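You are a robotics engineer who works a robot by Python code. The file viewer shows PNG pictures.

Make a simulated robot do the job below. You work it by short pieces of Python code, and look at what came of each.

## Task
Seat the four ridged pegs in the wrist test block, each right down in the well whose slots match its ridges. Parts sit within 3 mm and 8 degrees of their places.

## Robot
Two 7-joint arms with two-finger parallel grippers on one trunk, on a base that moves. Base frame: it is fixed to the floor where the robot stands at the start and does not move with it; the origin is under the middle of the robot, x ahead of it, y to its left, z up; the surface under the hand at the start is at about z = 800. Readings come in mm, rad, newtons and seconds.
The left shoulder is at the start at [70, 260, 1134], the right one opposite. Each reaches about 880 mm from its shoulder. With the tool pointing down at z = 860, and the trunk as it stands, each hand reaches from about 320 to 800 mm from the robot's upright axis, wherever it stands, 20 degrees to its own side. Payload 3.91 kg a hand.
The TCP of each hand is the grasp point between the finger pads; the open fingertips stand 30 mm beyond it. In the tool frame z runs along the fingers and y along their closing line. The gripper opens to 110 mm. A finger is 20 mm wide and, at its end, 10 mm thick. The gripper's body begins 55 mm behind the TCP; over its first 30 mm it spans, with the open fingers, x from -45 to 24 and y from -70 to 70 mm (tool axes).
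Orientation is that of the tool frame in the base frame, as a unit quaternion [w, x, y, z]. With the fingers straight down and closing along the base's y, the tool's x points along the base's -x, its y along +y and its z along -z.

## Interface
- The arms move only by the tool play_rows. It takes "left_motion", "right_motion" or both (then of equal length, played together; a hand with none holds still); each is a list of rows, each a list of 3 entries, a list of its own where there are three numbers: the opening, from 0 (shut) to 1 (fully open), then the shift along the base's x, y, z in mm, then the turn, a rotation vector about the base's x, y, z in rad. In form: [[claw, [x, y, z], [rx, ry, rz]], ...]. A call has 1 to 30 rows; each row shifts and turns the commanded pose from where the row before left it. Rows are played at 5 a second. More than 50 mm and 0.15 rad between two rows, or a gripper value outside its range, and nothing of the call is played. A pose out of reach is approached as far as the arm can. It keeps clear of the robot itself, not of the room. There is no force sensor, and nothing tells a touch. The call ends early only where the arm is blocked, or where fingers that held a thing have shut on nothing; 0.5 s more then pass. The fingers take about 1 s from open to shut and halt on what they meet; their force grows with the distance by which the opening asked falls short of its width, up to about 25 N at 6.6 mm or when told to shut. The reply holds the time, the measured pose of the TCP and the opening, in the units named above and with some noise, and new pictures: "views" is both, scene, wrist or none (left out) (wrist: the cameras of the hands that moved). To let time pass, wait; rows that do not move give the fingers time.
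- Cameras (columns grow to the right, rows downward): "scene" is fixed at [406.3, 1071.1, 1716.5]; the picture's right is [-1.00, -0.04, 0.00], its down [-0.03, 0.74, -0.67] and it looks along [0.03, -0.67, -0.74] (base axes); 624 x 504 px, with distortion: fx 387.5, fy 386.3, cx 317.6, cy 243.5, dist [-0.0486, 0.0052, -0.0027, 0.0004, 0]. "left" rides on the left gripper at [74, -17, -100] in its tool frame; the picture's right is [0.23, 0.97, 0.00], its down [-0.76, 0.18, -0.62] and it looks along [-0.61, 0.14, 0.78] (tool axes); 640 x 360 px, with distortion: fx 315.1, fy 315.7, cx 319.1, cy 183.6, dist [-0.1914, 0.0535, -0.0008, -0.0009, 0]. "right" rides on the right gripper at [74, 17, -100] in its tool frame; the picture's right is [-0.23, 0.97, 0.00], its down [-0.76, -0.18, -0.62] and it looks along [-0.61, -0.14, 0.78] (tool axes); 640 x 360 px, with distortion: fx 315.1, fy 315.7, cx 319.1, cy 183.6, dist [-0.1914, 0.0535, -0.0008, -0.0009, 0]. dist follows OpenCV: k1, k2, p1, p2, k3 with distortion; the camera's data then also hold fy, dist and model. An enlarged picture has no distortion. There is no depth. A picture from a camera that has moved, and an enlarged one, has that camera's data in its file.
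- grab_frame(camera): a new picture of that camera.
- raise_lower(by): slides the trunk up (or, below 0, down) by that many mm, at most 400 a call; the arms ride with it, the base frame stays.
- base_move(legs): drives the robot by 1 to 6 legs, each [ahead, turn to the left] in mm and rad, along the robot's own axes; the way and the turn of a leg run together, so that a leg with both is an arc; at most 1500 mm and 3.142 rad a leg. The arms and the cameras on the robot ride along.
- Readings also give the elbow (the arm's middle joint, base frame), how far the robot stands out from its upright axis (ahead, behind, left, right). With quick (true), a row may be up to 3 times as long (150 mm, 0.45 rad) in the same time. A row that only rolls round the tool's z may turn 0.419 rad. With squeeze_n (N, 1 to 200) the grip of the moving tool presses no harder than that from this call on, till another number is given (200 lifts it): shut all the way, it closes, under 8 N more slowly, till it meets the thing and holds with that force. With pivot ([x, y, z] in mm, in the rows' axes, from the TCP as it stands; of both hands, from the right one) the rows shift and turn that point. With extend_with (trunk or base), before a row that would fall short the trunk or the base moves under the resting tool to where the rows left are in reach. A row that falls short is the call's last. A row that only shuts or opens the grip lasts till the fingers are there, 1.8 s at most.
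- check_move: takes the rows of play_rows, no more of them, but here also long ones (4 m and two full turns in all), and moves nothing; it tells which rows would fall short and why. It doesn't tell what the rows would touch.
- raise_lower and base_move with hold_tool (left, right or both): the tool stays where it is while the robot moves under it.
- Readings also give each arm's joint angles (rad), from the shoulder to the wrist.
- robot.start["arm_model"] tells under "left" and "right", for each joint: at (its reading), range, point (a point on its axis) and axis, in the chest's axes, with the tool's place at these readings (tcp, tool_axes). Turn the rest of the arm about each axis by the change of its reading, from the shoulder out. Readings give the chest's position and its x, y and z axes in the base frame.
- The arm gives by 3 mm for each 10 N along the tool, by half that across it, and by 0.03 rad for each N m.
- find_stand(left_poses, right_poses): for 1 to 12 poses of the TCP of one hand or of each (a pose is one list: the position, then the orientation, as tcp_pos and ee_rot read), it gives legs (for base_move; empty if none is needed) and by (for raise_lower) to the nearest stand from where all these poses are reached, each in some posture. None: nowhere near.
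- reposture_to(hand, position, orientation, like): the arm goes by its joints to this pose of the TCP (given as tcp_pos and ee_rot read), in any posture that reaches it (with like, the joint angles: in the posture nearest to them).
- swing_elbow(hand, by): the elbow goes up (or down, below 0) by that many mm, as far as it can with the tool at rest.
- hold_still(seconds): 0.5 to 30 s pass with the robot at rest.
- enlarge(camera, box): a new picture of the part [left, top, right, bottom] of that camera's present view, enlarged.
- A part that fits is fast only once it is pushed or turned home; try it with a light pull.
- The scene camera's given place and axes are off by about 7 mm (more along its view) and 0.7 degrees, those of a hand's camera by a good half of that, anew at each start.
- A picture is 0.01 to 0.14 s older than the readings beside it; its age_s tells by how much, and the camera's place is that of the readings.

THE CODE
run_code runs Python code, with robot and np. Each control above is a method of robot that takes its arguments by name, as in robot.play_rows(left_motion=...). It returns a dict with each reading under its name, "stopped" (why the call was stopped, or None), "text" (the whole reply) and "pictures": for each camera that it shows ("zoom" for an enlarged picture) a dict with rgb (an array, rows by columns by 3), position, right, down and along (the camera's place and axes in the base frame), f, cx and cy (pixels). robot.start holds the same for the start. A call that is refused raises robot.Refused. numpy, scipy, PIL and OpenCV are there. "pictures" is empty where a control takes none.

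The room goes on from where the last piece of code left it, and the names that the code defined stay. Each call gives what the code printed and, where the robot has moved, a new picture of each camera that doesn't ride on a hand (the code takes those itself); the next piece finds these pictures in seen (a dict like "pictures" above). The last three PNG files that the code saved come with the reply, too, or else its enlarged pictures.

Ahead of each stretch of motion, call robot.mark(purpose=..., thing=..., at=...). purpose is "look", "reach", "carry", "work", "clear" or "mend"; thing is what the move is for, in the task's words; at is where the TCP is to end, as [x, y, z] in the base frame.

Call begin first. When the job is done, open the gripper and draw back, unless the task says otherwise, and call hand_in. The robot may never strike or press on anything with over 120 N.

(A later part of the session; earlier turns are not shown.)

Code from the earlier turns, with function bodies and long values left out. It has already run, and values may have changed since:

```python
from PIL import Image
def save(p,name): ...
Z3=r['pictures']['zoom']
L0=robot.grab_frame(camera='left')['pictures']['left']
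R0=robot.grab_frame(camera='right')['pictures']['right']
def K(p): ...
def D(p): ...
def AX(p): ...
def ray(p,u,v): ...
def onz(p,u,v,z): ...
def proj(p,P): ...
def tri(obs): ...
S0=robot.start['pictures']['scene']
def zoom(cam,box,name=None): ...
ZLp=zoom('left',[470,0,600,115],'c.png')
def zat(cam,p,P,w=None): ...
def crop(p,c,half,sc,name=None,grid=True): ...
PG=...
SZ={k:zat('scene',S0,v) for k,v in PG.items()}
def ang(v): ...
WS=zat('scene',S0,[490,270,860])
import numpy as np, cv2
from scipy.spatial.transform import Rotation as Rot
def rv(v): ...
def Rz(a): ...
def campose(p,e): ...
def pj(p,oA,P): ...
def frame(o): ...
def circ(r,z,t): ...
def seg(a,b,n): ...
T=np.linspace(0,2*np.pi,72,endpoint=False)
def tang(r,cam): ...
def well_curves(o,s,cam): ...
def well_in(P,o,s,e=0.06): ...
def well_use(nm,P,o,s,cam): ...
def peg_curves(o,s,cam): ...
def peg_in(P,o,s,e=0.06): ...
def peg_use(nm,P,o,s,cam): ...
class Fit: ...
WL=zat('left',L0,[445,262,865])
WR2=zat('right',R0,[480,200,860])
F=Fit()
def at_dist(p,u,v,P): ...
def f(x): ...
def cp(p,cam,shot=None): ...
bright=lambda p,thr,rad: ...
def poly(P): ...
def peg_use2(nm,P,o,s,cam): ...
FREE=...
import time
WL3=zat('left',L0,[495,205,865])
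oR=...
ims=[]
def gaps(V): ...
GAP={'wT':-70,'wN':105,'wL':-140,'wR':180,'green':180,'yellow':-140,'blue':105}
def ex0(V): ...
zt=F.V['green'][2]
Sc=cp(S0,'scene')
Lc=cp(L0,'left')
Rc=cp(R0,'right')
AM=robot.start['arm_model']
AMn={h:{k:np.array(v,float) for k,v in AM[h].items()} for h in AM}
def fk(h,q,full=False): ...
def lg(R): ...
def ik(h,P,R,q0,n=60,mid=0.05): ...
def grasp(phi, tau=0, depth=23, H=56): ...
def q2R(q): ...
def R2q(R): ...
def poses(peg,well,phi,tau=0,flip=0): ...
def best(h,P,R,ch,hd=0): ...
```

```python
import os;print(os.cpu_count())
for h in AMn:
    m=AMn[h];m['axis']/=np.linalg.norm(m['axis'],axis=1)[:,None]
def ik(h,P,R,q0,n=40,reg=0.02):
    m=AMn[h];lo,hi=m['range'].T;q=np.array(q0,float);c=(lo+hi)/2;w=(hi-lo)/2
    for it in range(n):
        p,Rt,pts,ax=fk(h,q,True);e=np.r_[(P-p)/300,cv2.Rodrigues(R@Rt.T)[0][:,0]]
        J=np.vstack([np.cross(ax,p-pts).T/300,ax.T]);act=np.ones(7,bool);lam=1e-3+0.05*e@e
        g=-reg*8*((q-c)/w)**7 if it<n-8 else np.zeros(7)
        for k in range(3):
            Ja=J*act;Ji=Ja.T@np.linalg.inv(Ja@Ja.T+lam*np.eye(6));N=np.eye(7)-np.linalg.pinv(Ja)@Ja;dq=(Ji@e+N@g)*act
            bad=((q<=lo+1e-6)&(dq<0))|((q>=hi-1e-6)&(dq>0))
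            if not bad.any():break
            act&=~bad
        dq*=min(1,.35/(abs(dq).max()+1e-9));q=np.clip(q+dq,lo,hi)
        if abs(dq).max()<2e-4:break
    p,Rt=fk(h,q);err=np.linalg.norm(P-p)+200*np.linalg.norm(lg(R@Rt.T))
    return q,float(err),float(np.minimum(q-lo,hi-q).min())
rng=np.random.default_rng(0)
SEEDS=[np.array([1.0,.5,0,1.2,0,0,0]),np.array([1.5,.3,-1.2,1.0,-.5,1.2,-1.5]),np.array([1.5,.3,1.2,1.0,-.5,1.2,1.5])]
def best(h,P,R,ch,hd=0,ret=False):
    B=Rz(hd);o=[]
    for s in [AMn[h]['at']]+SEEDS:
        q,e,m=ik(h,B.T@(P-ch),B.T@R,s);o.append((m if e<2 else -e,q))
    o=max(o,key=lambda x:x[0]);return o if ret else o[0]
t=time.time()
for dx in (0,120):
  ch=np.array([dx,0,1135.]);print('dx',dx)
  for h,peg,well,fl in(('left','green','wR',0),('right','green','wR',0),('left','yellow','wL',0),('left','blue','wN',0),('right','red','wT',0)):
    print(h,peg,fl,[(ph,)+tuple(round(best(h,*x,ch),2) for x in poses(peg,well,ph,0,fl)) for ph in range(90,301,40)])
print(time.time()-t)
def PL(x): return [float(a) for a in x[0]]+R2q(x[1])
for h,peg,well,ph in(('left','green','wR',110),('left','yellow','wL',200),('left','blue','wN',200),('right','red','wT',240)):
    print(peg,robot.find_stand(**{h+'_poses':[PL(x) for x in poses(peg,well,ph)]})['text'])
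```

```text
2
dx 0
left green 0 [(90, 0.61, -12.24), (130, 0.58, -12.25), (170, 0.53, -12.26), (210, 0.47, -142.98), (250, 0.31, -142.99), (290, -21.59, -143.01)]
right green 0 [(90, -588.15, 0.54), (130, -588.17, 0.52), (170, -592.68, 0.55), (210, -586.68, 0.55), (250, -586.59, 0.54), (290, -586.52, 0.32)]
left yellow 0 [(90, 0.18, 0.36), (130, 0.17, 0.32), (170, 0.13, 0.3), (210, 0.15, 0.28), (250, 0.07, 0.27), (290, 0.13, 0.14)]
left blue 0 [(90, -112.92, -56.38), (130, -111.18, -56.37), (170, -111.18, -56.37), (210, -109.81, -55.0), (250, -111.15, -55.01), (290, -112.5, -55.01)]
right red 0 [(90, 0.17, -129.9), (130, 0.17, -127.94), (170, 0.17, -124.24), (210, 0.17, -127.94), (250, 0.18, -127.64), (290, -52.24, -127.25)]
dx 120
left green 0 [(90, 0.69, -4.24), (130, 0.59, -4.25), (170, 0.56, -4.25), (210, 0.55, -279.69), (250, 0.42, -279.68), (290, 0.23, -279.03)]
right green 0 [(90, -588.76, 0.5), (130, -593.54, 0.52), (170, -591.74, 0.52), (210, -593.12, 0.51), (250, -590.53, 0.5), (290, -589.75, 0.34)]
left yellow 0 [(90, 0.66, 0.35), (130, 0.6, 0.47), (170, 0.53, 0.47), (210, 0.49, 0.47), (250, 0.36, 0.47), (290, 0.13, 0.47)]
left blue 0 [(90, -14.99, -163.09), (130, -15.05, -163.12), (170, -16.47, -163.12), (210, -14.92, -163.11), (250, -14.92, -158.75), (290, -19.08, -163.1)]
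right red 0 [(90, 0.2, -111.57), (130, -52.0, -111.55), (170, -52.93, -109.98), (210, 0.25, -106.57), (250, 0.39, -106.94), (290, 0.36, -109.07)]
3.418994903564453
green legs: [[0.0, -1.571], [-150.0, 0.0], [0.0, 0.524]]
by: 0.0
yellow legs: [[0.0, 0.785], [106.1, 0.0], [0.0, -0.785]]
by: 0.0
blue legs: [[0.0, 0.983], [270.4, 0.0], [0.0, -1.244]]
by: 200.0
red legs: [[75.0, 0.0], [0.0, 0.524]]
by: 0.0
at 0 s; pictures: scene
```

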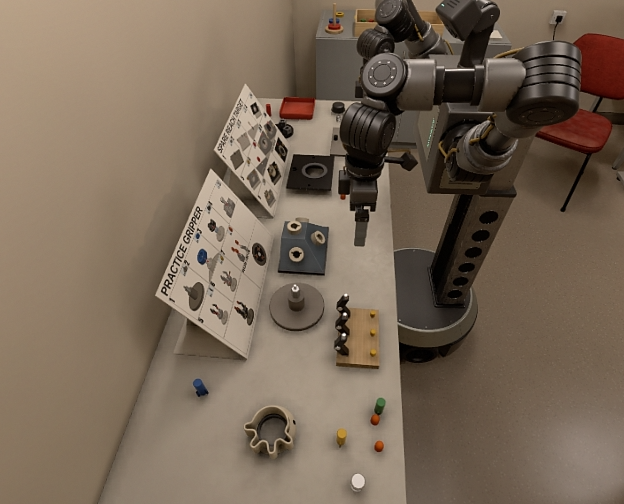

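```python
jobs=[('left','green','wR',100,0),('left','green','wR',90,20),('left','yellow','wL',220,0),('left','blue','wN',200,0),('left','blue','wN',220,15),('right','red','wT',250,0)]
for dx in (0,60,120):
 for z in (1135,1260):
  print('dx',dx,'z',z,'   ',[j[1:2]+j[3:] for j in jobs])
  for hd in (-30,-15,0,15,30):
    print('  ',hd,[tuple(round(best(j[0],*x,np.array([dx,0,z]),np.radians(hd)),2) for x in poses(*j[1:])) for j in jobs])
# robot body in the scene picture
def ony(q,y):
    o,d=ray(Sc,*q);return (o+d*(y-o[1])/d[1]).round()
print('chest front-bottom-left',ony((426,193),150),ony((426,193),180),'column front-left',ony((436,304),80),ony((472,196),80),'rear',ony((468,304),80))
```

```text
dx 0 z 1135     [('green', 100, 0), ('green', 90, 20), ('yellow', 220, 0), ('blue', 200, 0), ('blue', 220, 15), ('red', 250, 0)]
   -30 [(0.31, 0.0), (0.08, -59.4), (0.19, 0.55), (-67.61, -127.57), (-11.13, -102.27), (-133.19, -319.36)]
   -15 [(0.56, 0.01), (0.67, -74.93), (0.58, 0.62), (-86.43, -110.8), (-32.82, -100.22), (-65.27, -221.57)]
   0 [(0.62, -12.25), (0.47, -88.57), (0.09, 0.28), (-111.17, -55.0), (-56.86, -55.33), (0.18, -127.64)]
   15 [(0.46, -96.35), (0.03, -181.23), (0.32, 0.34), (-158.48, 0.03), (-106.51, 0.01), (0.13, -31.66)]
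   30 [(0.3, -173.11), (-58.46, -265.01), (-41.14, 0.39), (-226.52, 0.28), (-173.24, 0.22), (0.33, 0.3)]
dx 0 z 1260     [('green', 100, 0), ('green', 90, 20), ('yellow', 220, 0), ('blue', 200, 0), ('blue', 220, 15), ('red', 250, 0)]
   -30 [(0.34, 0.0), (0.15, -31.43), (-3.36, 0.76), (-97.83, -20.64), (-53.96, 0.04), (-154.54, -322.49)]
   -15 [(0.76, -7.34), (0.55, -44.24), (0.42, 0.36), (-110.83, -7.79), (-59.64, 0.06), (-86.79, -225.51)]
   0 [(0.37, -31.13), (0.26, -34.04), (0.39, 0.32), (-132.02, 0.09), (-83.81, 0.14), (-30.26, -130.94)]
   15 [(0.38, -86.54), (-7.46, -142.63), (-18.99, 0.33), (-181.93, 0.27), (-132.35, 0.28), (0.31, -29.46)]
   30 [(0.34, -42.26), (-60.03, -130.47), (-62.59, 0.23), (-245.82, 0.35), (-197.13, 0.46), (0.18, 0.3)]
dx 60 z 1135     [('green', 100, 0), ('green', 90, 20), ('yellow', 220, 0), ('blue', 200, 0), ('blue', 220, 15), ('red', 250, 0)]
   -30 [(0.19, 0.09), (0.02, -6.63), (0.25, 0.43), (-27.38, -146.18), (0.56, -107.46), (-78.01, -299.34)]
   -15 [(0.5, 0.08), (0.64, -31.67), (0.52, 0.53), (-44.79, -156.22), (0.43, -123.79), (-6.87, -207.36)]
   0 [(0.65, -5.54), (0.63, -72.61), (0.38, 0.34), (-67.9, -111.59), (-2.77, -104.05), (0.18, -112.68)]
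   15 [(0.49, -86.07), (0.18, -162.68), (0.05, 0.34), (-109.31, -46.22), (-55.51, -48.26), (0.38, -8.7)]
   30 [(0.36, -159.34), (-27.46, -243.17), (0.24, 0.36), (-170.92, 0.06), (-118.34, 0.04), (0.45, 0.32)]
dx 60 z 1260     [('green', 100, 0), ('green', 90, 20), ('yellow', 220, 0), ('blue', 200, 0), ('blue', 220, 15), ('red', 250, 0)]
   -30 [(0.27, 0.03), (0.13, -21.5), (0.36, 0.64), (-61.9, -33.66), (0.35, 0.03), (-99.26, -290.12)]
   -15 [(0.72, 0.02), (0.35, -57.12), (0.75, 0.7), (-69.89, -35.47), (0.18, 0.01), (-30.37, -211.85)]
   0 [(0.75, -17.01), (0.25, -71.77), (0.36, 0.31), (-89.4, -8.89), (-36.27, 0.05), (0.31, -115.6)]
   15 [(0.41, -97.62), (0.19, -148.95), (0.42, 0.34), (-131.47, 0.11), (-81.42, 0.16), (0.36, -10.79)]
   30 [(0.34, -167.96), (-37.75, -255.19), (-30.06, 0.34), (-195.02, 0.3), (-144.82, 0.31), (0.28, 0.31)]
dx 120 z 1135     [('green', 100, 0), ('green', 90, 20), ('yellow', 220, 0), ('blue', 200, 0), ('blue', 220, 15), ('red', 250, 0)]
   -30 [(0.09, 0.0), (-8.49, 0.09), (0.27, 0.37), (0.5, -144.0), (0.57, -102.42), (-19.2, -283.13)]
   -15 [(0.38, 0.13), (0.57, 0.03), (0.56, 0.36), (0.31, -173.9), (0.35, -126.14), (0.09, -197.52)]
   0 [(0.66, -4.25), (0.61, -69.61), (0.47, 0.47), (-19.41, -163.11), (0.35, -130.47), (0.39, -106.94)]
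   15 [(0.54, -80.4), (0.35, -146.29), (0.12, 0.32), (-64.35, -104.73), (-5.2, -98.72), (0.43, -4.8)]
   30 [(0.4, -149.36), (0.0, -225.46), (0.18, 0.37), (-120.94, -37.24), (-66.9, -40.39), (0.56, 0.3)]
dx 120 z 1260     [('green', 100, 0), ('green', 90, 20), ('yellow', 220, 0), ('blue', 200, 0), ('blue', 220, 15), ('red', 250, 0)]
   -30 [(0.23, 0.08), (0.09, 0.01), (0.27, 0.54), (-14.07, -33.05), (0.58, 0.02), (-45.93, -255.44)]
   -15 [(0.65, 0.05), (0.26, -25.31), (0.36, 0.53), (-21.08, -47.93), (0.59, 0.0), (0.32, -200.36)]
   0 [(0.77, -19.46), (0.57, -68.84), (0.22, 0.31), (-48.75, -37.4), (0.53, 0.0), (0.4, -104.54)]
   15 [(0.44, -95.72), (0.2, -158.97), (0.35, 0.34), (-85.46, -3.86), (-33.56, 0.06), (0.41, -7.85)]
   30 [(0.37, -162.89), (0.0, -238.45), (0.33, 0.35), (-143.25, 0.13), (-92.77, 0.18), (0.28, 0.28)]
chest front-bottom-left [121. 150. 941.] [130. 180. 966.] column front-left [-75.  80. 234.] [-54.  80. 874.] rear [-218.   80.  240.]
at 0 s; pictures: none, as the robot has not moved
```

```python
for dx,hd in ((0,0),(100,0),(100,-15),(100,-25)):
  for z in (1060,1135):
    print(dx,hd,z)
    for ph in (110,135,160):
        print('    ',ph,[(ta,)+tuple(round(best('left',*x,np.array([dx,0,z]),np.radians(hd)),2) for x in poses('green','wR',ph,ta)) for ta in (0,15,25,35)])
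print(best('left',*poses('green','wR',100,0)[1],np.array([120,0,1135]),np.radians(-15),True))
print(best('left',*poses('green','wR',135,20)[1],np.array([120,0,1135]),np.radians(-15),True))
E1=zat('scene',S0,[292,815,820]);E2=zat('left',L0,[292,815,820])
a=crop(E1,(312,252),130,2.5);b=crop(E2,proj(E2,[292,820,815])[0],130,2.5)
Image.fromarray(np.hstack([a,b])).save('a.png')
```

```text
0 0 1060
     110 [(0, 0.61, -9.46), (15, 0.55, -58.73), (25, 0.59, -99.91), (35, 0.51, -107.81)]
     135 [(0, 0.55, -9.46), (15, 0.57, -37.5), (25, 0.6, -67.91), (35, 0.65, -81.35)]
     160 [(0, 0.5, -9.47), (15, 0.56, -9.77), (25, 0.59, -80.89), (35, 0.58, -53.14)]
0 0 1135
     110 [(0, 0.61, -12.25), (15, 0.63, -61.4), (25, 0.65, -95.78), (35, 0.48, -79.22)]
     135 [(0, 0.57, -12.25), (15, 0.62, -40.24), (25, 0.67, -65.67), (35, 0.78, -60.65)]
     160 [(0, 0.54, -12.26), (15, 0.67, -8.62), (25, 0.67, -65.84), (35, 0.65, -35.2)]
100 0 1060
     110 [(0, 0.53, 0.0), (15, 0.51, -23.28), (25, 0.57, -51.56), (35, 0.54, -159.95)]
     135 [(0, 0.48, 0.0), (15, 0.49, 0.0), (25, 0.52, 0.0), (35, 0.57, -137.81)]
     160 [(0, 0.45, 0.0), (15, 0.45, 0.1), (25, 0.43, -170.64), (35, 0.42, -132.03)]
100 0 1135
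     110 [(0, 0.65, -4.04), (15, 0.64, -26.07), (25, 0.65, -46.53), (35, 0.64, -134.74)]
     135 [(0, 0.59, -4.04), (15, 0.59, 0.0), (25, 0.62, 0.0), (35, 0.66, -119.02)]
     160 [(0, 0.58, -4.04), (15, 0.54, 0.09), (25, 0.51, -160.44), (35, 0.49, -124.45)]
100 -15 1060
     110 [(0, 0.34, 0.14), (15, 0.38, 0.09), (25, 0.5, -136.92), (35, 0.39, -92.33)]
     135 [(0, 0.34, 0.14), (15, 0.29, -170.07), (25, 0.34, -138.86), (35, 0.41, -96.24)]
     160 [(0, 0.35, -188.74), (15, 0.21, -142.97), (25, 0.18, -112.38), (35, 0.17, -82.97)]
100 -15 1135
     110 [(0, 0.42, 0.11), (15, 0.46, 0.07), (25, 0.56, -127.67), (35, 0.26, -82.47)]
     135 [(0, 0.43, 0.11), (15, 0.37, -176.45), (25, 0.4, -139.54), (35, 0.46, -99.23)]
     160 [(0, 0.44, -195.53), (15, 0.27, -150.31), (25, 0.23, -123.98), (35, 0.21, -91.07)]
100 -25 1060
     110 [(0, 0.14, 0.04), (15, 0.31, 0.11), (25, 0.27, -130.46), (35, 0.03, -114.47)]
     135 [(0, 0.14, -131.88), (15, 0.19, -99.51), (25, 0.28, -81.09), (35, 0.28, -61.2)]
     160 [(0, 0.14, -131.88), (15, 0.08, -74.45), (25, 0.07, -39.07), (35, 0.08, -6.46)]
100 -25 1135
     110 [(0, 0.19, 0.13), (15, 0.35, 0.1), (25, 0.1, -120.84), (35, -14.69, -87.35)]
     135 [(0, 0.19, -138.92), (15, 0.23, -110.84), (25, 0.32, -91.07), (35, 0.11, -50.64)]
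     160 [(0, 0.19, -138.92), (15, 0.11, -87.16), (25, 0.1, -56.6), (35, 0.12, -28.52)]
(0.12682323080237046, array([ 1.934, -0.185, -2.366,  2.257, -1.339,  0.506,  0.161]))
(-169.99024634276896, array([-1.152,  2.566,  0.987,  2.381, -1.466,  0.569,  0.545]))
at 0 s; pictures: a.png
```

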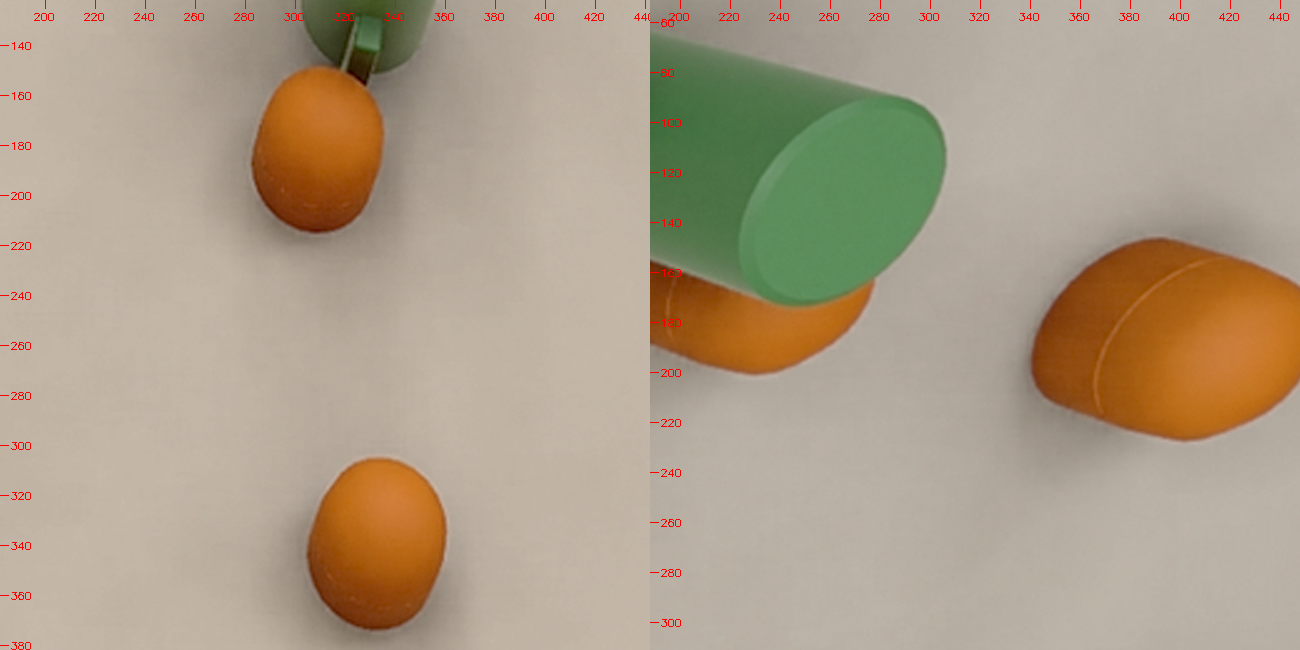

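```python
ST=dict(robot.start)
def cur(h): return np.array(ST[h+'_tcp_pos'],float),q2R(ST[h+'_ee_rot'])
def rel(x,st):
    B=Rz(np.radians(st[2]));return B.T@(x[0]-np.array([st[0],st[1],st[3]])),B.T@x[1]
def longrows(a,W,g=.5):
    rows=[]
    for b in W:
        rows.append([g,[float(v) for v in b[0]-a[0]],[float(v) for v in lg(b[1]@a[1].T)]]);a=b
    return rows
def off(x,d): return x[0]+np.array(d,float),x[1]
def axis(w): return frame(F.V[w])[1][:,2]
def route(peg,well,ph,ta=0,fl=0):
    g,i=poses(peg,well,ph,ta,fl);n=axis(well)
    return [off(g,[0,0,70]),g,off(g,[0,0,150]),off(i,n*80+[0,0,50]),off(i,n*50),off(i,-n*5)]
t=time.time()
r=robot.check_move(left_motion=longrows(cur('left'),[rel(x,(120,0,-15,0)) for x in route('green','wR',100)]));print(r,time.time()-t)
r=robot.check_move(left_motion=longrows(cur('left'),[rel(x,(0,0,0,0)) for x in route('yellow','wL',220)]));print(r,time.time()-t)
```

```text
{'stopped': None, 'text': 'left hand would fall short: row 4, 5, 6 (row 4: joint 2, 4 at its end (1 is at the shoulder); short by 450.0 mm and 1.571 rad; the last pose is in reach with the trunk moved by 50.0 mm; with extend_with the robot looks for a place from which the rows are in reach)', 'left hand would fall short': 'row 4, 5, 6 (row 4: joint 2, 4 at its end (1 is at the shoulder); short by 450.0 mm and 1.571 rad; the last pose is in reach with the trunk moved by 50.0 mm; with extend_with the robot looks for a place from which the rows are in reach)', 'pictures': {}} 0.4818863868713379
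{'stopped': None, 'text': 'every row is in reach', 'every row is in reach': '', 'pictures': {}} 0.7581021785736084
at 0 s; pictures: scene
```

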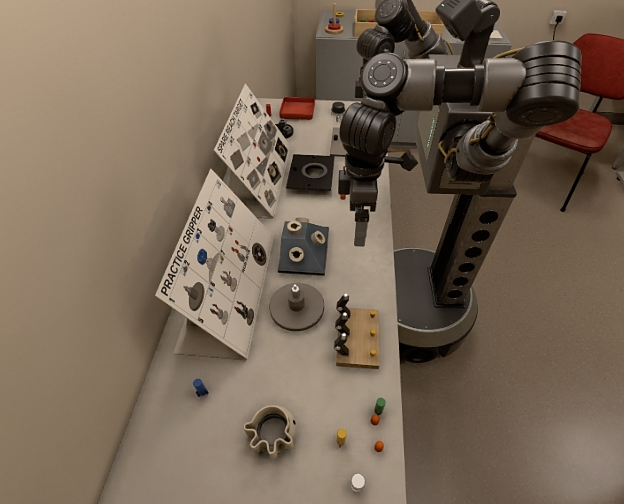

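```python
def RV(a,t): return Rot.from_rotvec(np.outer(np.nan_to_num(t),a)).as_matrix()
def mv(R,v): return np.einsum('nij,nj->ni',R,np.broadcast_to(v,(len(R),3)))
def dot(a,b): return (a*b).sum(-1)
def sp4(a,v,hh,d):   # hh . rot(a,t) v = d
    va=dot(v,a)[...,None]*a;A=dot(hh,v-va);B=dot(hh,np.cross(a,v));c=(d-dot(hh,va))/np.hypot(A,B)
    with np.errstate(invalid='ignore'): b=np.arccos(c)
    p=np.arctan2(B,A);return np.r_[p+b,p-b]
def sp1(a,v,w): return np.arctan2(dot(np.cross(v,w),a),dot(v,w)-dot(v,a)*dot(w,a))
def ikall(h,P,R,n=49):
    m=AMn[h];a=m['axis'];p=m['point'];S=p[1];W=p[5];RG=R@m['tool_axes'];s=RG.T@(S-P)+m['tcp']
    d2=lambda *x:[np.concatenate([y,y]) for y in x]
    t5=np.linspace(-1.45,1.45,n)-m['at'][4];w5=mv(RV(a[4],t5),W-p[4])+p[4]-p[3];u=S-p[3]
    t4=sp4(a[3],w5,u,(dot(w5,w5)+u@u-(s-W)@(s-W))/2);t5,=d2(t5)
    v=mv(RV(a[4],-t5),mv(RV(a[3],-t4),u)+p[3]-p[4])+p[4]-W
    t6=-sp4(a[5],v,a[6],(s-W)@a[6]);t4,t5,v=d2(t4,t5,v)
    t7=-sp1(a[6],mv(RV(a[5],-t6),v),s-W)
    R3=RG@np.transpose(RV(a[3],t4)@RV(a[4],t5)@RV(a[5],t6)@RV(a[6],t7),(0,2,1));e=mv(R3,a[2])
    t2=sp4(a[1],a[2],a[0],dot(e,a[0]));t4,t5,t6,t7,R3,e=d2(t4,t5,t6,t7,R3,e)
    t1=sp1(a[0],mv(RV(a[1],t2),a[2]),e);Rr=np.transpose(RV(a[0],t1)@RV(a[1],t2),(0,2,1))@R3;t3=sp1(a[2],a[3],mv(Rr,a[3]))
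    q=np.c_[t1,t2,t3,t4,t5,t6,t7]+m['at'];lo,hi=m['range'].T;c=(lo+hi)/2;q=(q-c+np.pi)%(2*np.pi)-np.pi+c
    q=q[np.isfinite(q).all(1)];return q,np.minimum(q-lo,hi-q).min(1)
def bm(h,x,st,ret=False):
    P,R=rel(x,st);q,mg=ikall(h,P-[0,0,1135],R)
    if not len(q): return -9
    return (round(float(mg.max()),2),q[mg.argmax()]) if ret else round(float(mg.max()),2)
x=poses('green','wR',100)[1];m_,q_=bm('left',x,(120,0,-15,0),True);print(m_,q_,fk('left',q_)[0],rel(x,(120,0,-15,1135))[0])
for dz in (-80,0,100):
  print('dz',dz,' headings 0..-75')
  for bx,by in((-80,0),(0,0),(60,0),(120,0),(170,0),(0,150),(100,100),(100,200),(100,-60)):
    print('  ',bx,by,[bm('left',x,(bx,by,hd,dz)) for hd in range(0,-76,-10)])
```

```text
0.15 [ 1.966 -0.218 -2.411  2.258 -1.269  0.509  0.162] [ 323.312  251.35  -245.619] [ 323.274  251.224 -245.608]
dz -80  headings 0..-75
   -80 0 [-0.27, -0.16, -0.14, -0.08, 0.07, 0.22, 0.13, 0.09]
   0 0 [-0.04, 0.02, 0.02, 0.01, -0.05, -0.02, -0.12, -0.17]
   60 0 [-0.0, 0.12, 0.11, 0.06, -0.1, -0.19, -0.29, -0.35]
   120 0 [0.02, 0.14, 0.08, -0.08, -0.23, -0.34, -0.46, -0.54]
   170 0 [0.02, 0.12, -0.02, -0.17, -0.31, -0.44, -0.59, -0.71]
   0 150 [-0.59, -0.29, -0.06, 0.01, 0.02, 0.02, 0.04, 0.01]
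   100 100 [-0.26, -0.05, 0.13, 0.2, 0.07, -0.09, -0.21, -0.33]
   100 200 [-0.5, -0.4, -0.14, 0.08, 0.2, 0.2, 0.04, -0.08]
   100 -60 [0.11, 0.14, -0.01, -0.17, -0.26, -0.38, -0.45, -0.46]
dz 0  headings 0..-75
   -80 0 [-0.3, -0.16, -0.11, -0.06, 0.07, 0.23, 0.21, 0.17]
   0 0 [-0.05, 0.02, 0.02, 0.01, -0.03, 0.07, -0.02, -0.07]
   60 0 [-0.03, 0.08, 0.08, 0.08, -0.01, -0.09, -0.18, -0.22]
   120 0 [-0.02, 0.12, 0.16, 0.01, -0.14, -0.21, -0.31, -0.36]
   170 0 [-0.03, 0.09, 0.06, -0.08, -0.2, -0.29, -0.38, -0.44]
   0 150 [-0.51, -0.28, -0.07, 0.02, 0.02, 0.02, 0.05, 0.1]
   100 100 [-0.29, -0.07, 0.1, 0.17, 0.16, -0.0, -0.1, -0.2]
   100 200 [-0.67, -0.41, -0.14, 0.08, 0.16, 0.2, 0.14, -0.02]
   100 -60 [0.08, 0.09, 0.08, -0.07, -0.15, -0.24, -0.3, -0.3]
dz 100  headings 0..-75
   -80 0 [-0.29, -0.2, -0.11, -0.04, 0.09, 0.23, 0.38, 0.37]
   0 0 [-0.13, -0.05, -0.01, 0.0, -0.01, 0.11, 0.18, 0.14]
   60 0 [-0.06, 0.02, 0.02, 0.03, 0.02, 0.02, 0.05, 0.02]
   120 0 [-0.07, 0.07, 0.08, 0.08, 0.08, -0.01, -0.04, -0.08]
   170 0 [-0.09, 0.06, 0.12, 0.14, 0.02, -0.07, -0.1, -0.13]
   0 150 [-0.21, -0.44, -0.16, -0.02, 0.02, 0.02, 0.07, 0.21]
   100 100 [-0.34, -0.11, 0.08, 0.09, 0.13, 0.14, 0.1, 0.03]
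   100 200 [-0.46, -0.45, -0.18, 0.06, 0.11, 0.14, 0.15, 0.16]
   100 -60 [0.02, 0.02, 0.02, 0.02, 0.02, 0.0, -0.04, -0.04]
at 0 s; pictures: none, as the robot has not moved
```

```python
t=time.time();res=[]
nR=axis('wR')
for ph,ta in ((100,0),(100,15),(100,30),(130,15),(130,30),(160,15),(160,30),(70,20),(70,35),(45,30),(45,-15),(190,15),(190,25)):
    g,i=poses('green','wR',ph,ta);o=[]
    for dz in (-80,0,100,200):
      for bx,by in((0,0),(60,0),(120,0),(160,0),(120,80)):
        for hd in range(10,-51,-10):
            st=(bx,by,hd,dz);a=bm('left',i,st)
            if a>0.05: o.append((min(a,bm('left',off(i,45*nR),st)),st,bm('left',g,st)))
    o.sort(reverse=True);print(ph,ta,o[:5])
print(time.time()-t)
```

```text
100 0 [(0.2, (120, 80, -30, 0), 0.17), (0.16, (120, 0, -20, 0), 0.39), (0.14, (120, 80, -30, -80), 0.15), (0.14, (120, 80, -40, 100), 0.37), (0.14, (120, 80, -50, 100), 0.31)]
100 15 [(0.16, (160, 0, -20, 0), 0.36), (0.16, (120, 80, -40, 0), 0.08), (0.15, (160, 0, -20, -80), 0.31), (0.15, (120, 80, -30, -80), 0.14), (0.14, (160, 0, -40, 100), -9)]
100 30 [(0.24, (0, 0, -50, 200), -9), (0.2, (0, 0, -50, 100), -9), (0.17, (0, 0, -50, 0), -9), (0.15, (60, 0, -50, 200), -9), (0.15, (0, 0, -50, -80), -9)]
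130 15 [(0.2, (160, 0, -20, 0), 0.28), (0.2, (120, 80, -30, 0), 0.11), (0.2, (120, 80, -30, -80), 0.09), (0.18, (160, 0, -50, 200), -9), (0.18, (120, 80, -40, 0), 0.06)]
130 30 [(0.31, (0, 0, -50, 200), -9), (0.28, (0, 0, -50, 100), -9), (0.26, (0, 0, -50, 0), -9), (0.23, (0, 0, -50, -80), -9), (0.22, (160, 0, -50, 200), -9)]
160 15 [(0.24, (120, 80, -20, -80), 0.22), (0.24, (120, 80, -30, 0), 0.06), (0.22, (160, 0, -10, -80), 0.39), (0.22, (120, 80, -20, 0), 0.25), (0.21, (160, 0, -10, 0), 0.43)]
160 30 [(0.32, (0, 0, -50, 200), -9), (0.32, (0, 0, -50, 100), -9), (0.29, (160, 0, -10, -80), 0.3), (0.28, (0, 0, -50, 0), -9), (0.26, (160, 0, -10, 0), 0.33)]
70 20 [(0.14, (160, 0, -30, 0), 0.01), (0.14, (120, 80, -40, -80), 0.12), (0.14, (120, 80, -50, 0), -0.03), (0.12, (160, 0, -50, 100), -9), (0.11, (120, 0, -30, -80), 0.09)]
70 35 [(0.17, (0, 0, -50, 200), -9), (0.1, (0, 0, -50, 100), -9), (0.09, (160, 0, -50, 0), -9), (0.08, (160, 0, -30, -80), -0.07), (0.08, (160, 0, -40, 0), -9)]
45 30 [(0.08, (160, 0, -40, 0), 0.07), (0.07, (160, 0, -30, -80), 0.01), (0.07, (120, 80, -50, 0), 0.12), (0.06, (120, 0, -50, 0), -9), (0.05, (0, 0, -50, 200), -9)]
45 -15 [(0.23, (120, 80, -20, 0), 0.32), (0.2, (120, 80, -20, 100), 0.44), (0.2, (120, 80, -30, 100), 0.21), (0.2, (60, 0, -10, -80), 0.44), (0.19, (120, 0, -10, 0), 0.5)]
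190 15 [(0.28, (120, 80, -20, -80), 0.21), (0.26, (120, 80, -20, 0), 0.24), (0.25, (120, 0, -10, -80), 0.4), (0.23, (120, 0, -10, 0), 0.54), (0.2, (160, 0, -10, 100), 0.5)]
190 25 [(0.3, (120, 80, -20, 0), 0.15), (0.28, (0, 0, -50, 200), -9), (0.27, (160, 0, 0, -80), 0.36), (0.26, (120, 80, -10, -80), 0.32), (0.26, (120, 80, -20, 100), 0.11)]
2.6933703422546387
at 0 s; pictures: none, as the robot has not moved
```

```python
Mi=np.diag([1,-1,1.])
def mir(x): return Mi@x[0],Mi@x[1]@Mi
def slerp(Ra,Rb,s): return rv(lg(Rb@Ra.T)*s)@Ra
def down(ph): return Rz(np.radians(ph))@np.diag([1,-1,-1.])
def groute(ph,ta,fl=0):
    g,i=poses('green','wR',ph,ta,fl);n=nR
    return [off(g,[0,0,70]),g,off(g,[0,0,130]),(np.array([540,590,1060.]),slerp(g[1],i[1],.1)),(np.array([590,330,1070.]),slerp(g[1],i[1],.35)),(np.array([570,120,1010.]),slerp(g[1],i[1],.7)),off(i,n*45),off(i,-n*4)]
for st in ((130,0,-15,0),(140,0,-20,0),(130,40,-22,0),(120,80,-28,0)):
    print(st,'blue',bm('left',poses('blue','wN',215,0)[0],st),'red',[bm('right',poses('red','wT',ph)[0],st) for ph in(60,100,140,180,220,260,300)],'yellow',[bm('left',x,st) for x in poses('yellow','wL',230)])
    for ph,ta,fl in ((100,0,0),(160,15,0),(190,15,0),(225,-15,180),(270,0,180)):
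        W=[(np.array([560,250,1130.]),down(180)),(np.array([400,620,1100.]),down(180))]+[rel(x,st) for x in groute(ph,ta,fl)]
        print('   ',ph,ta,[bm('left',x,st) for x in groute(ph,ta,fl)],robot.check_move(right_motion=longrows(cur('right'),[mir(x) for x in W]))['text'][:170])
```

```text
(130, 0, -15, 0) blue 0.29 red [0.26, 0.26, 0.26, 0.26, 0.21, 0.26, 0.26] yellow [0.61, 0.35]
    100 0 [0.45, 0.56, 0.36, 0.56, 0.17, 0.14, 0.14, 0.17] right hand would fall short: row 1, 2, 3, 4, 5, 6, 7, 8, 9 (row 1: joint 3, 7 at its end (1 is at the shoulder); short by 143.0 mm and 0.0 rad; another posture of the arm
    160 15 [0.34, 0.37, 0.29, 0.43, 0.27, 0.23, 0.24, 0.2] right hand would fall short: row 1, 2, 3, 4, 5, 6, 7, 8, 9, 10 (row 1: joint 3, 7 at its end (1 is at the shoulder); short by 143.0 mm and 0.0 rad; another posture of the
    190 15 [0.33, 0.36, 0.28, 0.47, 0.23, 0.26, 0.25, 0.19] right hand would fall short: row 1, 2, 3, 4, 5, 6, 7, 8, 9, 10 (row 1: joint 3, 7 at its end (1 is at the shoulder); short by 143.0 mm and 0.0 rad; another posture of the
    225 -15 [0.42, 0.53, 0.35, 0.3, 0.25, 0.25, 0.14, 0.08] right hand would fall short: row 1, 2, 3, 4, 5, 6, 7 (row 1: joint 3, 7 at its end (1 is at the shoulder); short by 143.0 mm and 0.0 rad; another posture of the arm reach
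    270 0 [0.4, 0.42, 0.36, 0.54, 0.14, 0.25, 0.14, 0.17] right hand would fall short: row 1, 2, 3, 4, 5, 6, 7 (row 1: joint 3, 7 at its end (1 is at the shoulder); short by 143.0 mm and 0.0 rad; another posture of the arm reach
(140, 0, -20, 0) blue 0.26 red [0.23, 0.22, 0.21, 0.21, 0.21, 0.22, 0.23] yellow [0.54, 0.31]
    100 0 [0.32, 0.35, 0.27, 0.55, 0.22, 0.18, 0.18, 0.12] right hand would fall short: row 1, 2, 3, 4, 5, 6, 7, 8, 9, 10 (row 1: joint 3, 7 at its end (1 is at the shoulder); short by 143.0 mm and 0.0 rad; another posture of the
    160 15 [0.22, 0.26, 0.2, 0.38, 0.27, 0.25, 0.23, 0.18] right hand would fall short: row 1, 2, 3, 4, 5, 6, 7, 8, 9, 10 (row 1: joint 3, 7 at its end (1 is at the shoulder); short by 143.0 mm and 0.0 rad; another posture of the
    190 15 [0.22, 0.23, 0.17, 0.44, 0.2, 0.26, 0.13, 0.07] right hand would fall short: row 1, 2, 3, 4, 5, 6, 7, 8, 9, 10 (row 1: joint 3, 7 at its end (1 is at the shoulder); short by 143.0 mm and 0.0 rad; another posture of the
    225 -15 [0.42, 0.48, 0.36, 0.23, 0.19, 0.13, 0.04, -0.02] right hand would fall short: row 1, 2, 3, 4, 5, 6, 7, 10 (row 1: joint 3, 7 at its end (1 is at the shoulder); short by 143.0 mm and 0.0 rad; the last pose is in reach wi
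    270 0 [0.2, 0.23, 0.22, 0.5, 0.08, 0.18, 0.18, 0.12] right hand would fall short: row 1, 2, 3, 4, 5, 6, 7, 8, 9, 10 (row 1: joint 3, 7 at its end (1 is at the shoulder); short by 143.0 mm and 0.0 rad; another posture of the
(130, 40, -22, 0) blue 0.47 red [0.32, 0.32, 0.32, 0.33, 0.32, 0.32, 0.32] yellow [0.47, 0.21]
    100 0 [0.3, 0.32, 0.24, 0.56, 0.2, 0.16, 0.18, 0.2] right hand would fall short: row 1, 2, 3, 4, 5, 6, 7, 8, 9, 10 (row 1: joint 3, 7 at its end (1 is at the shoulder); short by 143.0 mm and 0.0 rad; another posture of the
    160 15 [0.19, 0.21, 0.15, 0.39, 0.25, 0.26, 0.26, 0.22] right hand would fall short: row 1, 2, 3, 4, 5, 6, 7, 8, 9, 10 (row 1: joint 3, 7 at its end (1 is at the shoulder); short by 143.0 mm and 0.0 rad; another posture of the
    190 15 [0.17, 0.19, 0.14, 0.44, 0.18, 0.26, 0.23, 0.16] right hand would fall short: row 1, 2, 3, 4, 5, 6, 7, 8, 9, 10 (row 1: joint 3, 7 at its end (1 is at the shoulder); short by 143.0 mm and 0.0 rad; another posture of the
    225 -15 [0.39, 0.43, 0.32, 0.21, 0.17, 0.22, 0.14, 0.06] right hand would fall short: row 1, 2, 3, 4, 5, 6, 7 (row 1: joint 3, 7 at its end (1 is at the shoulder); short by 143.0 mm and 0.0 rad; another posture of the arm reach
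    270 0 [0.19, 0.26, 0.18, 0.49, 0.07, 0.25, 0.18, 0.2] right hand would fall short: row 1, 2, 3, 4, 5, 6, 7, 8, 9, 10 (row 1: joint 3, 7 at its end (1 is at the shoulder); short by 143.0 mm and 0.0 rad; another posture of the
(120, 80, -28, 0) blue 0.66 red [-9, -9, -9, -9, -9, -9, -9] yellow [0.36, 0.13]
    100 0 [0.18, 0.21, 0.15, 0.48, 0.21, 0.14, 0.2, 0.2] right hand would fall short: row 1, 2, 3, 4, 5, 6, 7, 8, 9, 10 (row 1: joint 3, 7 at its end (1 is at the shoulder); short by 143.0 mm and 0.0 rad; another posture of the
    160 15 [0.09, 0.1, 0.05, 0.38, 0.21, 0.25, 0.26, 0.23] right hand would fall short: row 1, 2, 3, 4, 5, 6, 7, 8, 9, 10 (row 1: joint 3, 7 at its end (1 is at the shoulder); short by 143.0 mm and 0.0 rad; another posture of the
    190 15 [0.06, 0.08, 0.03, 0.37, 0.14, 0.26, 0.27, 0.19] right hand would fall short: row 1, 2, 3, 4, 5, 6, 7, 8, 9, 10 (row 1: joint 3, 7 at its end (1 is at the shoulder); short by 143.0 mm and 0.0 rad; another posture of the
    225 -15 [0.28, 0.31, 0.24, 0.17, 0.13, 0.24, 0.18, 0.09] right hand would fall short: row 1, 2, 3, 4, 5, 6, 7 (row 1: joint 3, 7 at its end (1 is at the shoulder); short by 143.0 mm and 0.0 rad; another posture of the arm reach
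    270 0 [0.06, 0.09, 0.06, 0.4, 0.03, 0.22, 0.2, 0.2] right hand would fall short: row 1, 2, 3, 4, 5, 6, 7, 8, 9, 10 (row 1: joint 3, 7 at its end (1 is at the shoulder); short by 143.0 mm and 0.0 rad; another posture of the
at 0 s; pictures: scene
```

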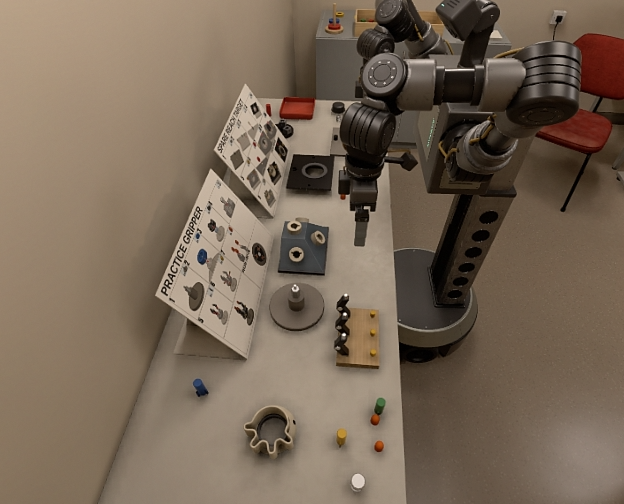

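```python
def elbow(h,q,st):
    B=Rz(np.radians(st[2]));return B@fk(h,q,True)[2][3]+[st[0],st[1],1135+st[3]]
def fam(h,x,st,k=5,thr=0.03):
    P,R=rel(x,st);q,mg=ikall(h,P-[0,0,1135],R,97);q,mg=q[mg>thr],mg[mg>thr];out=[]
    for j in np.argsort(-mg):
        if all(np.linalg.norm(q[j]-q[i])>1.0 for i in out): out.append(j)
    for j in out[:k+3]: print('    ',q[j].round(2),round(mg[j],2),elbow(h,q[j],st).round())
A=(130,0,-16,0);B=(50,-10,30,120)
for nm,h,x,st in(('green pick','left',poses('green','wR',100)[0],A),('mid','left',groute(100,0)[3],A),('mid2','left',groute(100,0)[4],A),('wR','left',poses('green','wR',100)[1],A),('yellow','left',poses('yellow','wL',230)[0],A),('wL','left',poses('yellow','wL',230)[1],A),('blue','left',poses('blue','wN',200)[0],A),('wN','left',poses('blue','wN',200)[1],B),('red','right',poses('red','wT',260)[0],A),('wT','right',poses('red','wT',260)[1],B)):
    print(nm);fam(h,x,st)
```

```text
green pick
     [-0.39  1.95 -2.06  1.47  0.94  0.4   0.68] 0.5 [ 397.  571. 1245.]
     [ 0.21  2.12 -2.05  1.55  0.24  0.55  0.33] 0.45 [ 314.  569. 1301.]
     [2.57 1.24 1.12 1.44 1.09 0.34 0.76] 0.38 [ 410.  572. 1224.]
     [ 0.72  2.24 -1.91  1.53 -0.51  0.52 -0.05] 0.33 [ 214.  574. 1287.]
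     [ 1.26  2.29 -1.71  1.41 -1.24  0.26 -0.4 ] 0.23 [ 143.  583. 1200.]
mid
     [2.4  0.37 1.57 1.81 0.88 0.71 0.92] 0.56 [ 535.  325. 1388.]
     [ 0.18  2.32 -0.6   1.77 -1.21  0.62  0.23] 0.25 [ 331.  514. 1380.]
     [2.8  0.42 1.97 1.85 0.06 0.79 0.65] 0.17 [ 437.  371. 1445.]
mid2
     [ 2.58 -0.21  2.38  2.14  0.21  0.84  0.76] 0.18 [ 462.  114. 1441.]
     [-0.43  2.49  0.4   2.1  -1.39  0.74  0.53] 0.07 [ 478.  399. 1404.]
wR
     [ 1.95 -0.2  -2.39  2.3  -1.27  0.51  0.23] 0.18 [ 577.   41. 1250.]
yellow
     [ 0.76  1.97 -1.73  1.02 -0.85  0.7   2.02] 0.6 [ 286.  601. 1218.]
     [ 0.32  1.98 -1.83  1.15 -0.12  0.81  2.53] 0.47 [ 324.  588. 1250.]
     [ 2.55  1.37  1.17  0.84  1.24  0.49 -2.76] 0.23 [ 388.  588. 1180.]
     [-0.6   1.77 -1.97  0.84  1.24  0.49 -2.76] 0.23 [ 388.  588. 1180.]
     [ 1.31  1.9  -1.65  0.7  -1.42  0.31  1.54] 0.05 [ 282.  609. 1158.]
wL
     [ 1.53  1.91 -1.62  2.17 -1.12  0.58  1.27] 0.34 [ 278.  610. 1138.]
     [2.22 0.64 1.98 2.17 1.12 0.58 1.49] 0.34 [ 563.  404. 1300.]
     [ 0.73  1.96 -1.2   2.18 -0.66  0.61  1.31] 0.33 [ 301.  597. 1231.]
     [-0.23  2.24 -0.99  2.19  0.21  0.62  1.4 ] 0.33 [ 418.  514. 1339.]
     [2.81 0.87 2.14 2.19 0.33 0.62 1.41] 0.15 [ 438.  499. 1343.]
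     [-0.83  2.47 -1.13  2.17  1.    0.59  1.48] 0.09 [ 546.  418. 1315.]
     [-1.06  1.2   1.22  2.16 -1.42  0.54  1.24] 0.05 [ 281.  605. 1072.]
blue
     [ 1.04  1.01  0.38  0.36  0.79 -1.69 -1.2 ] 0.32 [ 532.  494. 1063.]
     [ 0.9   1.12  0.71  0.35 -0.79 -1.68  0.18] 0.32 [ 489.  532. 1063.]
     [ 0.75  0.98  0.68  0.69  0.15 -1.84 -0.64] 0.17 [ 504.  501. 1008.]
     [-1.12  2.04 -0.4   0.7  -0.03  1.07  2.6 ] 0.04 [ 514.  517. 1180.]
wN
     [ 0.63  0.48 -0.99  2.19 -1.12 -1.16  1.45] 0.32 [ 95. 489. 984.]
     [ 1.14  0.54 -1.72  2.2  -0.66 -1.12  1.65] 0.31 [ 162.  549. 1108.]
     [ 0.05 -0.2  -0.53  2.19  1.27 -1.47 -1.76] 0.2 [ 65. 192. 889.]
     [ 1.6   0.29 -2.41  2.21 -0.18 -1.1   1.89] 0.15 [ 257.  510. 1242.]
red
     [1.68 0.08 2.35 0.49 1.24 0.73 2.38] 0.22 [ 472. -424. 1153.]
     [ 1.66  0.18 -2.37  0.44 -1.27  0.74  0.24] 0.2 [ 474. -419. 1147.]
     [ 1.27  0.21  0.33  0.38 -1.3  -1.83 -0.68] 0.17 [ 448. -452. 1054.]
     [ 1.24  0.08 -0.3   0.44  1.27 -1.9  -2.91] 0.1 [ 473. -392. 1042.]
wT
     [ 1.72 -0.1  -2.03  1.32 -1.15  0.25 -1.77] 0.3 [ 531.   41. 1295.]
at 0 s; pictures: none, as the robot has not moved
```

```python
def lean(R,az,deg): # tip the fingers toward azimuth az
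    a=np.radians(az);return rv(np.radians(deg)*np.array([np.sin(a),-np.cos(a),0]))@R
def groute(ph,ta,z=1010,ln=25,fl=0):
    g,i=poses('green','wR',ph,ta,fl);n=nR;R0_=down(ph+20)
    return [off(g,[0,0,70]),g,off(g,[0,0,70]),(np.array([470,700,z]),lean(down(ph+5),65,ln)),(np.array([600,470,z+10]),lean(R0_,35,ln)),(np.array([590,240,z+20]),lean(down(ph+30),30,ln+5)),(np.array([550,130,z-30]),lean(down(ph+40),60,45)),off(i,n*40),off(i,-n*4)]
for st in ((130,0,-16,0),(150,0,-20,50),(170,0,-22,80),(130,40,-22,30)):
    print(st)
    for ph,ta,z,ln in ((100,0,1000,15),(100,0,1000,30),(160,15,1000,25)):
        W=[rel(x,st) for x in groute(ph,ta,z,ln)]
        print('   ',ph,ta,[bm('left',x,st) for x in groute(ph,ta,z,ln)],robot.check_move(left_motion=longrows(cur('left'),W))['text'][:170])
```

```text
(130, 0, -16, 0)
    100 0 [0.42, 0.5, 0.42, 0.55, 0.3, -0.02, 0.07, 0.15, 0.17] left hand would fall short: row 6, 7, 8, 9 (row 6: joint 2, 4 at its end (1 is at the shoulder); short by 66.0 mm and 0.052 rad; the last pose is in reach with the trunk 
    100 0 [0.42, 0.5, 0.42, 0.5, 0.12, -0.15, 0.07, 0.15, 0.17] left hand would fall short: row 6, 7, 8, 9 (row 6: joint 2, 4 at its end (1 is at the shoulder); short by 176.0 mm and 0.157 rad; the last pose is in reach with the trunk
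    160 15 [0.32, 0.34, 0.32, 0.56, 0.17, -0.11, 0.08, 0.24, 0.2] left hand would fall short: row 6, 7, 8, 9 (row 6: joint 2, 4 at its end (1 is at the shoulder); short by 149.0 mm and 0.14 rad; another posture of the arm reaches the la
(150, 0, -20, 50)
    100 0 [0.34, 0.34, 0.34, 0.52, 0.19, -0.16, -0.0, 0.18, 0.14] left hand would fall short: row 6, 7, 8, 9 (row 6: joint 4 at its end (1 is at the shoulder); short by 155.0 mm and 0.14 rad; another posture of the arm reaches the last 
    100 0 [0.34, 0.34, 0.34, 0.49, 0.04, -0.27, -0.0, 0.18, 0.14] left hand would fall short: row 6, 7, 8, 9 (row 6: joint 4 at its end (1 is at the shoulder); short by 218.0 mm and 0.209 rad; another posture of the arm reaches the last
    160 15 [0.23, 0.24, 0.23, 0.54, 0.09, -0.24, -0.0, 0.24, 0.2] left hand would fall short: row 6, 7, 8, 9 (row 6: joint 4 at its end (1 is at the shoulder); short by 203.0 mm and 0.192 rad; another posture of the arm reaches the last
(170, 0, -22, 80)
    100 0 [0.27, 0.25, 0.27, 0.5, 0.14, -0.25, -0.04, 0.18, 0.14] left hand would fall short: row 6, 7, 8, 9 (row 6: joint 4 at its end (1 is at the shoulder); short by 183.0 mm and 0.157 rad; another posture of the arm reaches the last
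    100 0 [0.27, 0.25, 0.27, 0.49, 0.0, -0.35, -0.04, 0.18, 0.14] left hand would fall short: row 6, 7, 8, 9 (row 6: joint 4 at its end (1 is at the shoulder); short by 231.0 mm and 0.227 rad; another posture of the arm reaches the last
    160 15 [0.18, 0.18, 0.18, 0.5, 0.04, -0.32, -0.04, 0.24, 0.2] left hand would fall short: row 1, 2, 6, 7, 8, 9 (row 1: joint 2, 5 at its end (1 is at the shoulder); short by 200.0 mm and 0.07 rad; another posture of the arm reaches 
(130, 40, -22, 30)
    100 0 [0.31, 0.32, 0.31, 0.52, 0.16, -0.1, 0.1, 0.17, 0.16] left hand would fall short: row 6, 7, 8, 9 (row 6: joint 2, 4 at its end (1 is at the shoulder); short by 151.0 mm and 0.14 rad; another posture of the arm reaches the la
    100 0 [0.31, 0.32, 0.31, 0.38, 0.0, -0.21, 0.1, 0.17, 0.16] left hand would fall short: row 6, 7, 8, 9 (row 6: joint 2, 4 at its end (1 is at the shoulder); short by 231.0 mm and 0.227 rad; another posture of the arm reaches the l
    160 15 [0.2, 0.2, 0.2, 0.43, 0.05, -0.18, 0.1, 0.25, 0.2] left hand would fall short: row 1, 2, 3, 4, 6, 7, 8, 9 (row 1: joint 2, 5 at its end (1 is at the shoulder); short by 148.0 mm and 0.07 rad; another posture of the arm re
at 0 s; pictures: scene
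```

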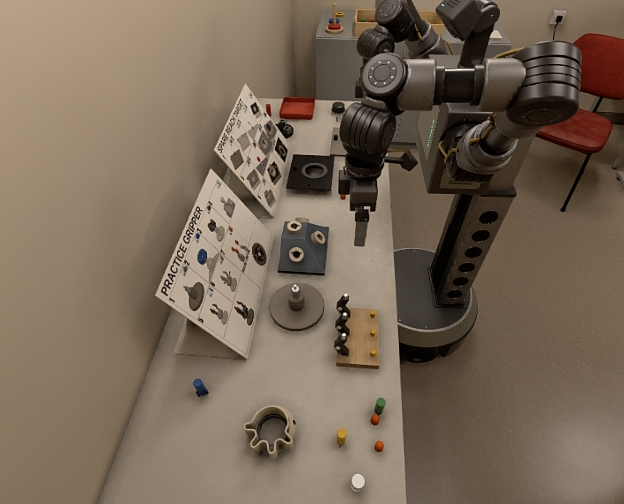

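```python
def cyl(x,y,r,z0,z1):
    return np.vstack([circ(r,z,T[::4])+[x,y,0] for z in np.linspace(z0,z1,max(2,int((z1-z0)/5)))]+[[[x,y,z1]]])
def quad(a,b,c,d,n=45):
    s,t=np.meshgrid(np.linspace(0,1,n),np.linspace(0,1,n));s=s.reshape(-1,1);t=t.reshape(-1,1);a,b,c,d=map(np.array,(a,b,c,d))
    return (a*(1-s)+b*s)*(1-t)+(d*(1-s)+c*s)*t
OB={'poster1':np.vstack([quad([609,650,805],[596,215,805],[745,210,1068],[758,642,1072]),quad([609,650,805],[795,642,805],[700,645,960],[700,645,960],20)]),
 'poster2':np.vstack([quad([605,145,805],[585,-300,805],[735,-308,1070],[753,135,1068]),quad([585,-300,805],[770,-308,805],[680,-305,960],[680,-305,960],20)]),
 'wall':quad([770,-700,800],[860,1000,800],[860,1000,1500],[770,-700,1500],70),
 'spindle':np.vstack([cyl(495,488,5,880,910),cyl(495,488,13,860,895),cyl(495,488,22,810,870),cyl(495,490,75,805,825)]),
 'rack':np.vstack([cyl(375,y,18,820,920) for y in(520,576,632)]+[cyl(290,y,8,820,860) for y in(520,576,632)]),
 'egg':np.vstack([cyl(299,787,10,807,825),cyl(299,787,5,825,834),cyl(293,841,10,807,834),cyl(352,35,10,807,834)]),'knob':cyl(340,914,16,807,845),'ring':cyl(528,820,58,807,845),
 'block':np.vstack([quad([482,230,883],[548,227,883],[551,297,883],[485,300,883],12),quad([408,178,818],[548,171,818],[557,378,818],[417,385,818],25)]),
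 'tray':quad([654,-671,835],[506,-665,835],[511,-489,835],[653,-494,835],20),'blk':cyl(621,-395,45,807,850)}
for w_ in('wT','wN','wL','wR'):
    c,R=frame(F.V[w_]);OB[w_]=cyl(0,0,21,-18,0)@R.T+c
for k in PG: OB[k]=cyl(*F.V[k][:2],10,zt,zt+56)
def sbox(P,lo,hi):
    lo,hi=np.array(lo,float),np.array(hi,float);d=np.maximum(lo-P,P-hi);return np.linalg.norm(np.maximum(d,0),axis=1)+np.minimum(d.max(1),0)
def scap(P,a,b,r):
    a,b=np.array(a,float),np.array(b,float);t=np.clip((P-a)@(b-a)/((b-a)@(b-a)+1e-9),0,1);return np.linalg.norm(P-a-t[:,None]*(b-a),axis=1)-r
def clear(h,x,w=20,skip=(),held=False,q=None,st=None,n=3):
    sy=-1 if h=='left' else 1;out=[]
    if q is not None:
        J=fk(h,q,True)[2]@Rz(np.radians(st[2])).T+[st[0],st[1],1135+st[3]]
    for k,PW in OB.items():
        if k in skip: continue
        P=(PW-x[0])@x[1];Pa=P.copy();Pa[:,1]=abs(P[:,1])
        d=dict(fing=np.minimum(sbox(Pa,[-10,w/2,-10],[10,w/2+11,30]),sbox(Pa,[-12,w/2,-55],[12,w/2+16,-10])),rail=sbox(P,[-24,-70,-110],[24,70,-55]),side=sbox(P,[-45,-30,-135],[-24,30,-60]),cam=scap(P,[80,18*sy,-108],[40,9*sy,-125],25),wrist=np.minimum(scap(P,[0,0,-135],[0,0,-190],46),scap(P,[0,0,-190],[0,0,-191],62)))
        if held: d['peg']=scap(P,[0,0,20],[0,0,55],15)
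        if q is not None: d.update(upper=scap(PW,J[1],J[3],70),fore=np.minimum(scap(PW,J[3],J[4],58),scap(PW,J[4],J[5],58)))
        out+=[(round(float(v.min())),k,kk) for kk,v in d.items()]
    return sorted(out)[:n]
for ph in (14,44,220,235,245,255,270):
    g,i=poses('yellow','wL',ph);print(ph,clear('left',g,50,['yellow']),clear('left',i,40,['wL','block','wT','wN']))
    W=[off(g,[0,0,70]),g,off(g,[0,0,110]),(np.array([440,620,1040.]),slerp(g[1],i[1],.4)),off(i,axis('wL')*80+[0,0,50]),off(i,axis('wL')*50),off(i,-axis('wL')*5)]
    print('     ',robot.check_move(left_motion=longrows(cur('left'),W))['text'][:200])
```

```text
14 [(39, 'knob', 'fing'), (56, 'egg', 'fing'), (79, 'green', 'fing')] [(30, 'spindle', 'side'), (50, 'spindle', 'wrist'), (51, 'spindle', 'rail')]
      every row is in reach
44 [(39, 'egg', 'fing'), (39, 'knob', 'fing'), (65, 'ring', 'fing')] [(26, 'spindle', 'side'), (47, 'spindle', 'rail'), (50, 'spindle', 'wrist')]
      every row is in reach
220 [(38, 'knob', 'fing'), (41, 'egg', 'fing'), (67, 'ring', 'fing')] [(20, 'spindle', 'cam'), (49, 'rack', 'cam'), (49, 'spindle', 'rail')]
      every row is in reach
235 [(36, 'egg', 'fing'), (41, 'knob', 'fing'), (61, 'ring', 'fing')] [(37, 'spindle', 'cam'), (41, 'spindle', 'rail'), (44, 'rack', 'cam')]
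      every row is in reach
245 [(35, 'egg', 'fing'), (45, 'knob', 'fing'), (60, 'ring', 'fing')] [(31, 'spindle', 'rail'), (47, 'rack', 'cam'), (47, 'spindle', 'cam')]
      every row is in reach
255 [(36, 'egg', 'fing'), (50, 'knob', 'fing'), (60, 'ring', 'fing')] [(19, 'spindle', 'rail'), (45, 'spindle', 'fing'), (50, 'spindle', 'wrist')]
      every row is in reach
270 [(35, 'egg', 'fing'), (59, 'knob', 'fing'), (60, 'ring', 'fing')] [(5, 'spindle', 'rail'), (42, 'spindle', 'fing'), (50, 'spindle', 'wrist')]
      every row is in reach
at 0 s; pictures: scene
```

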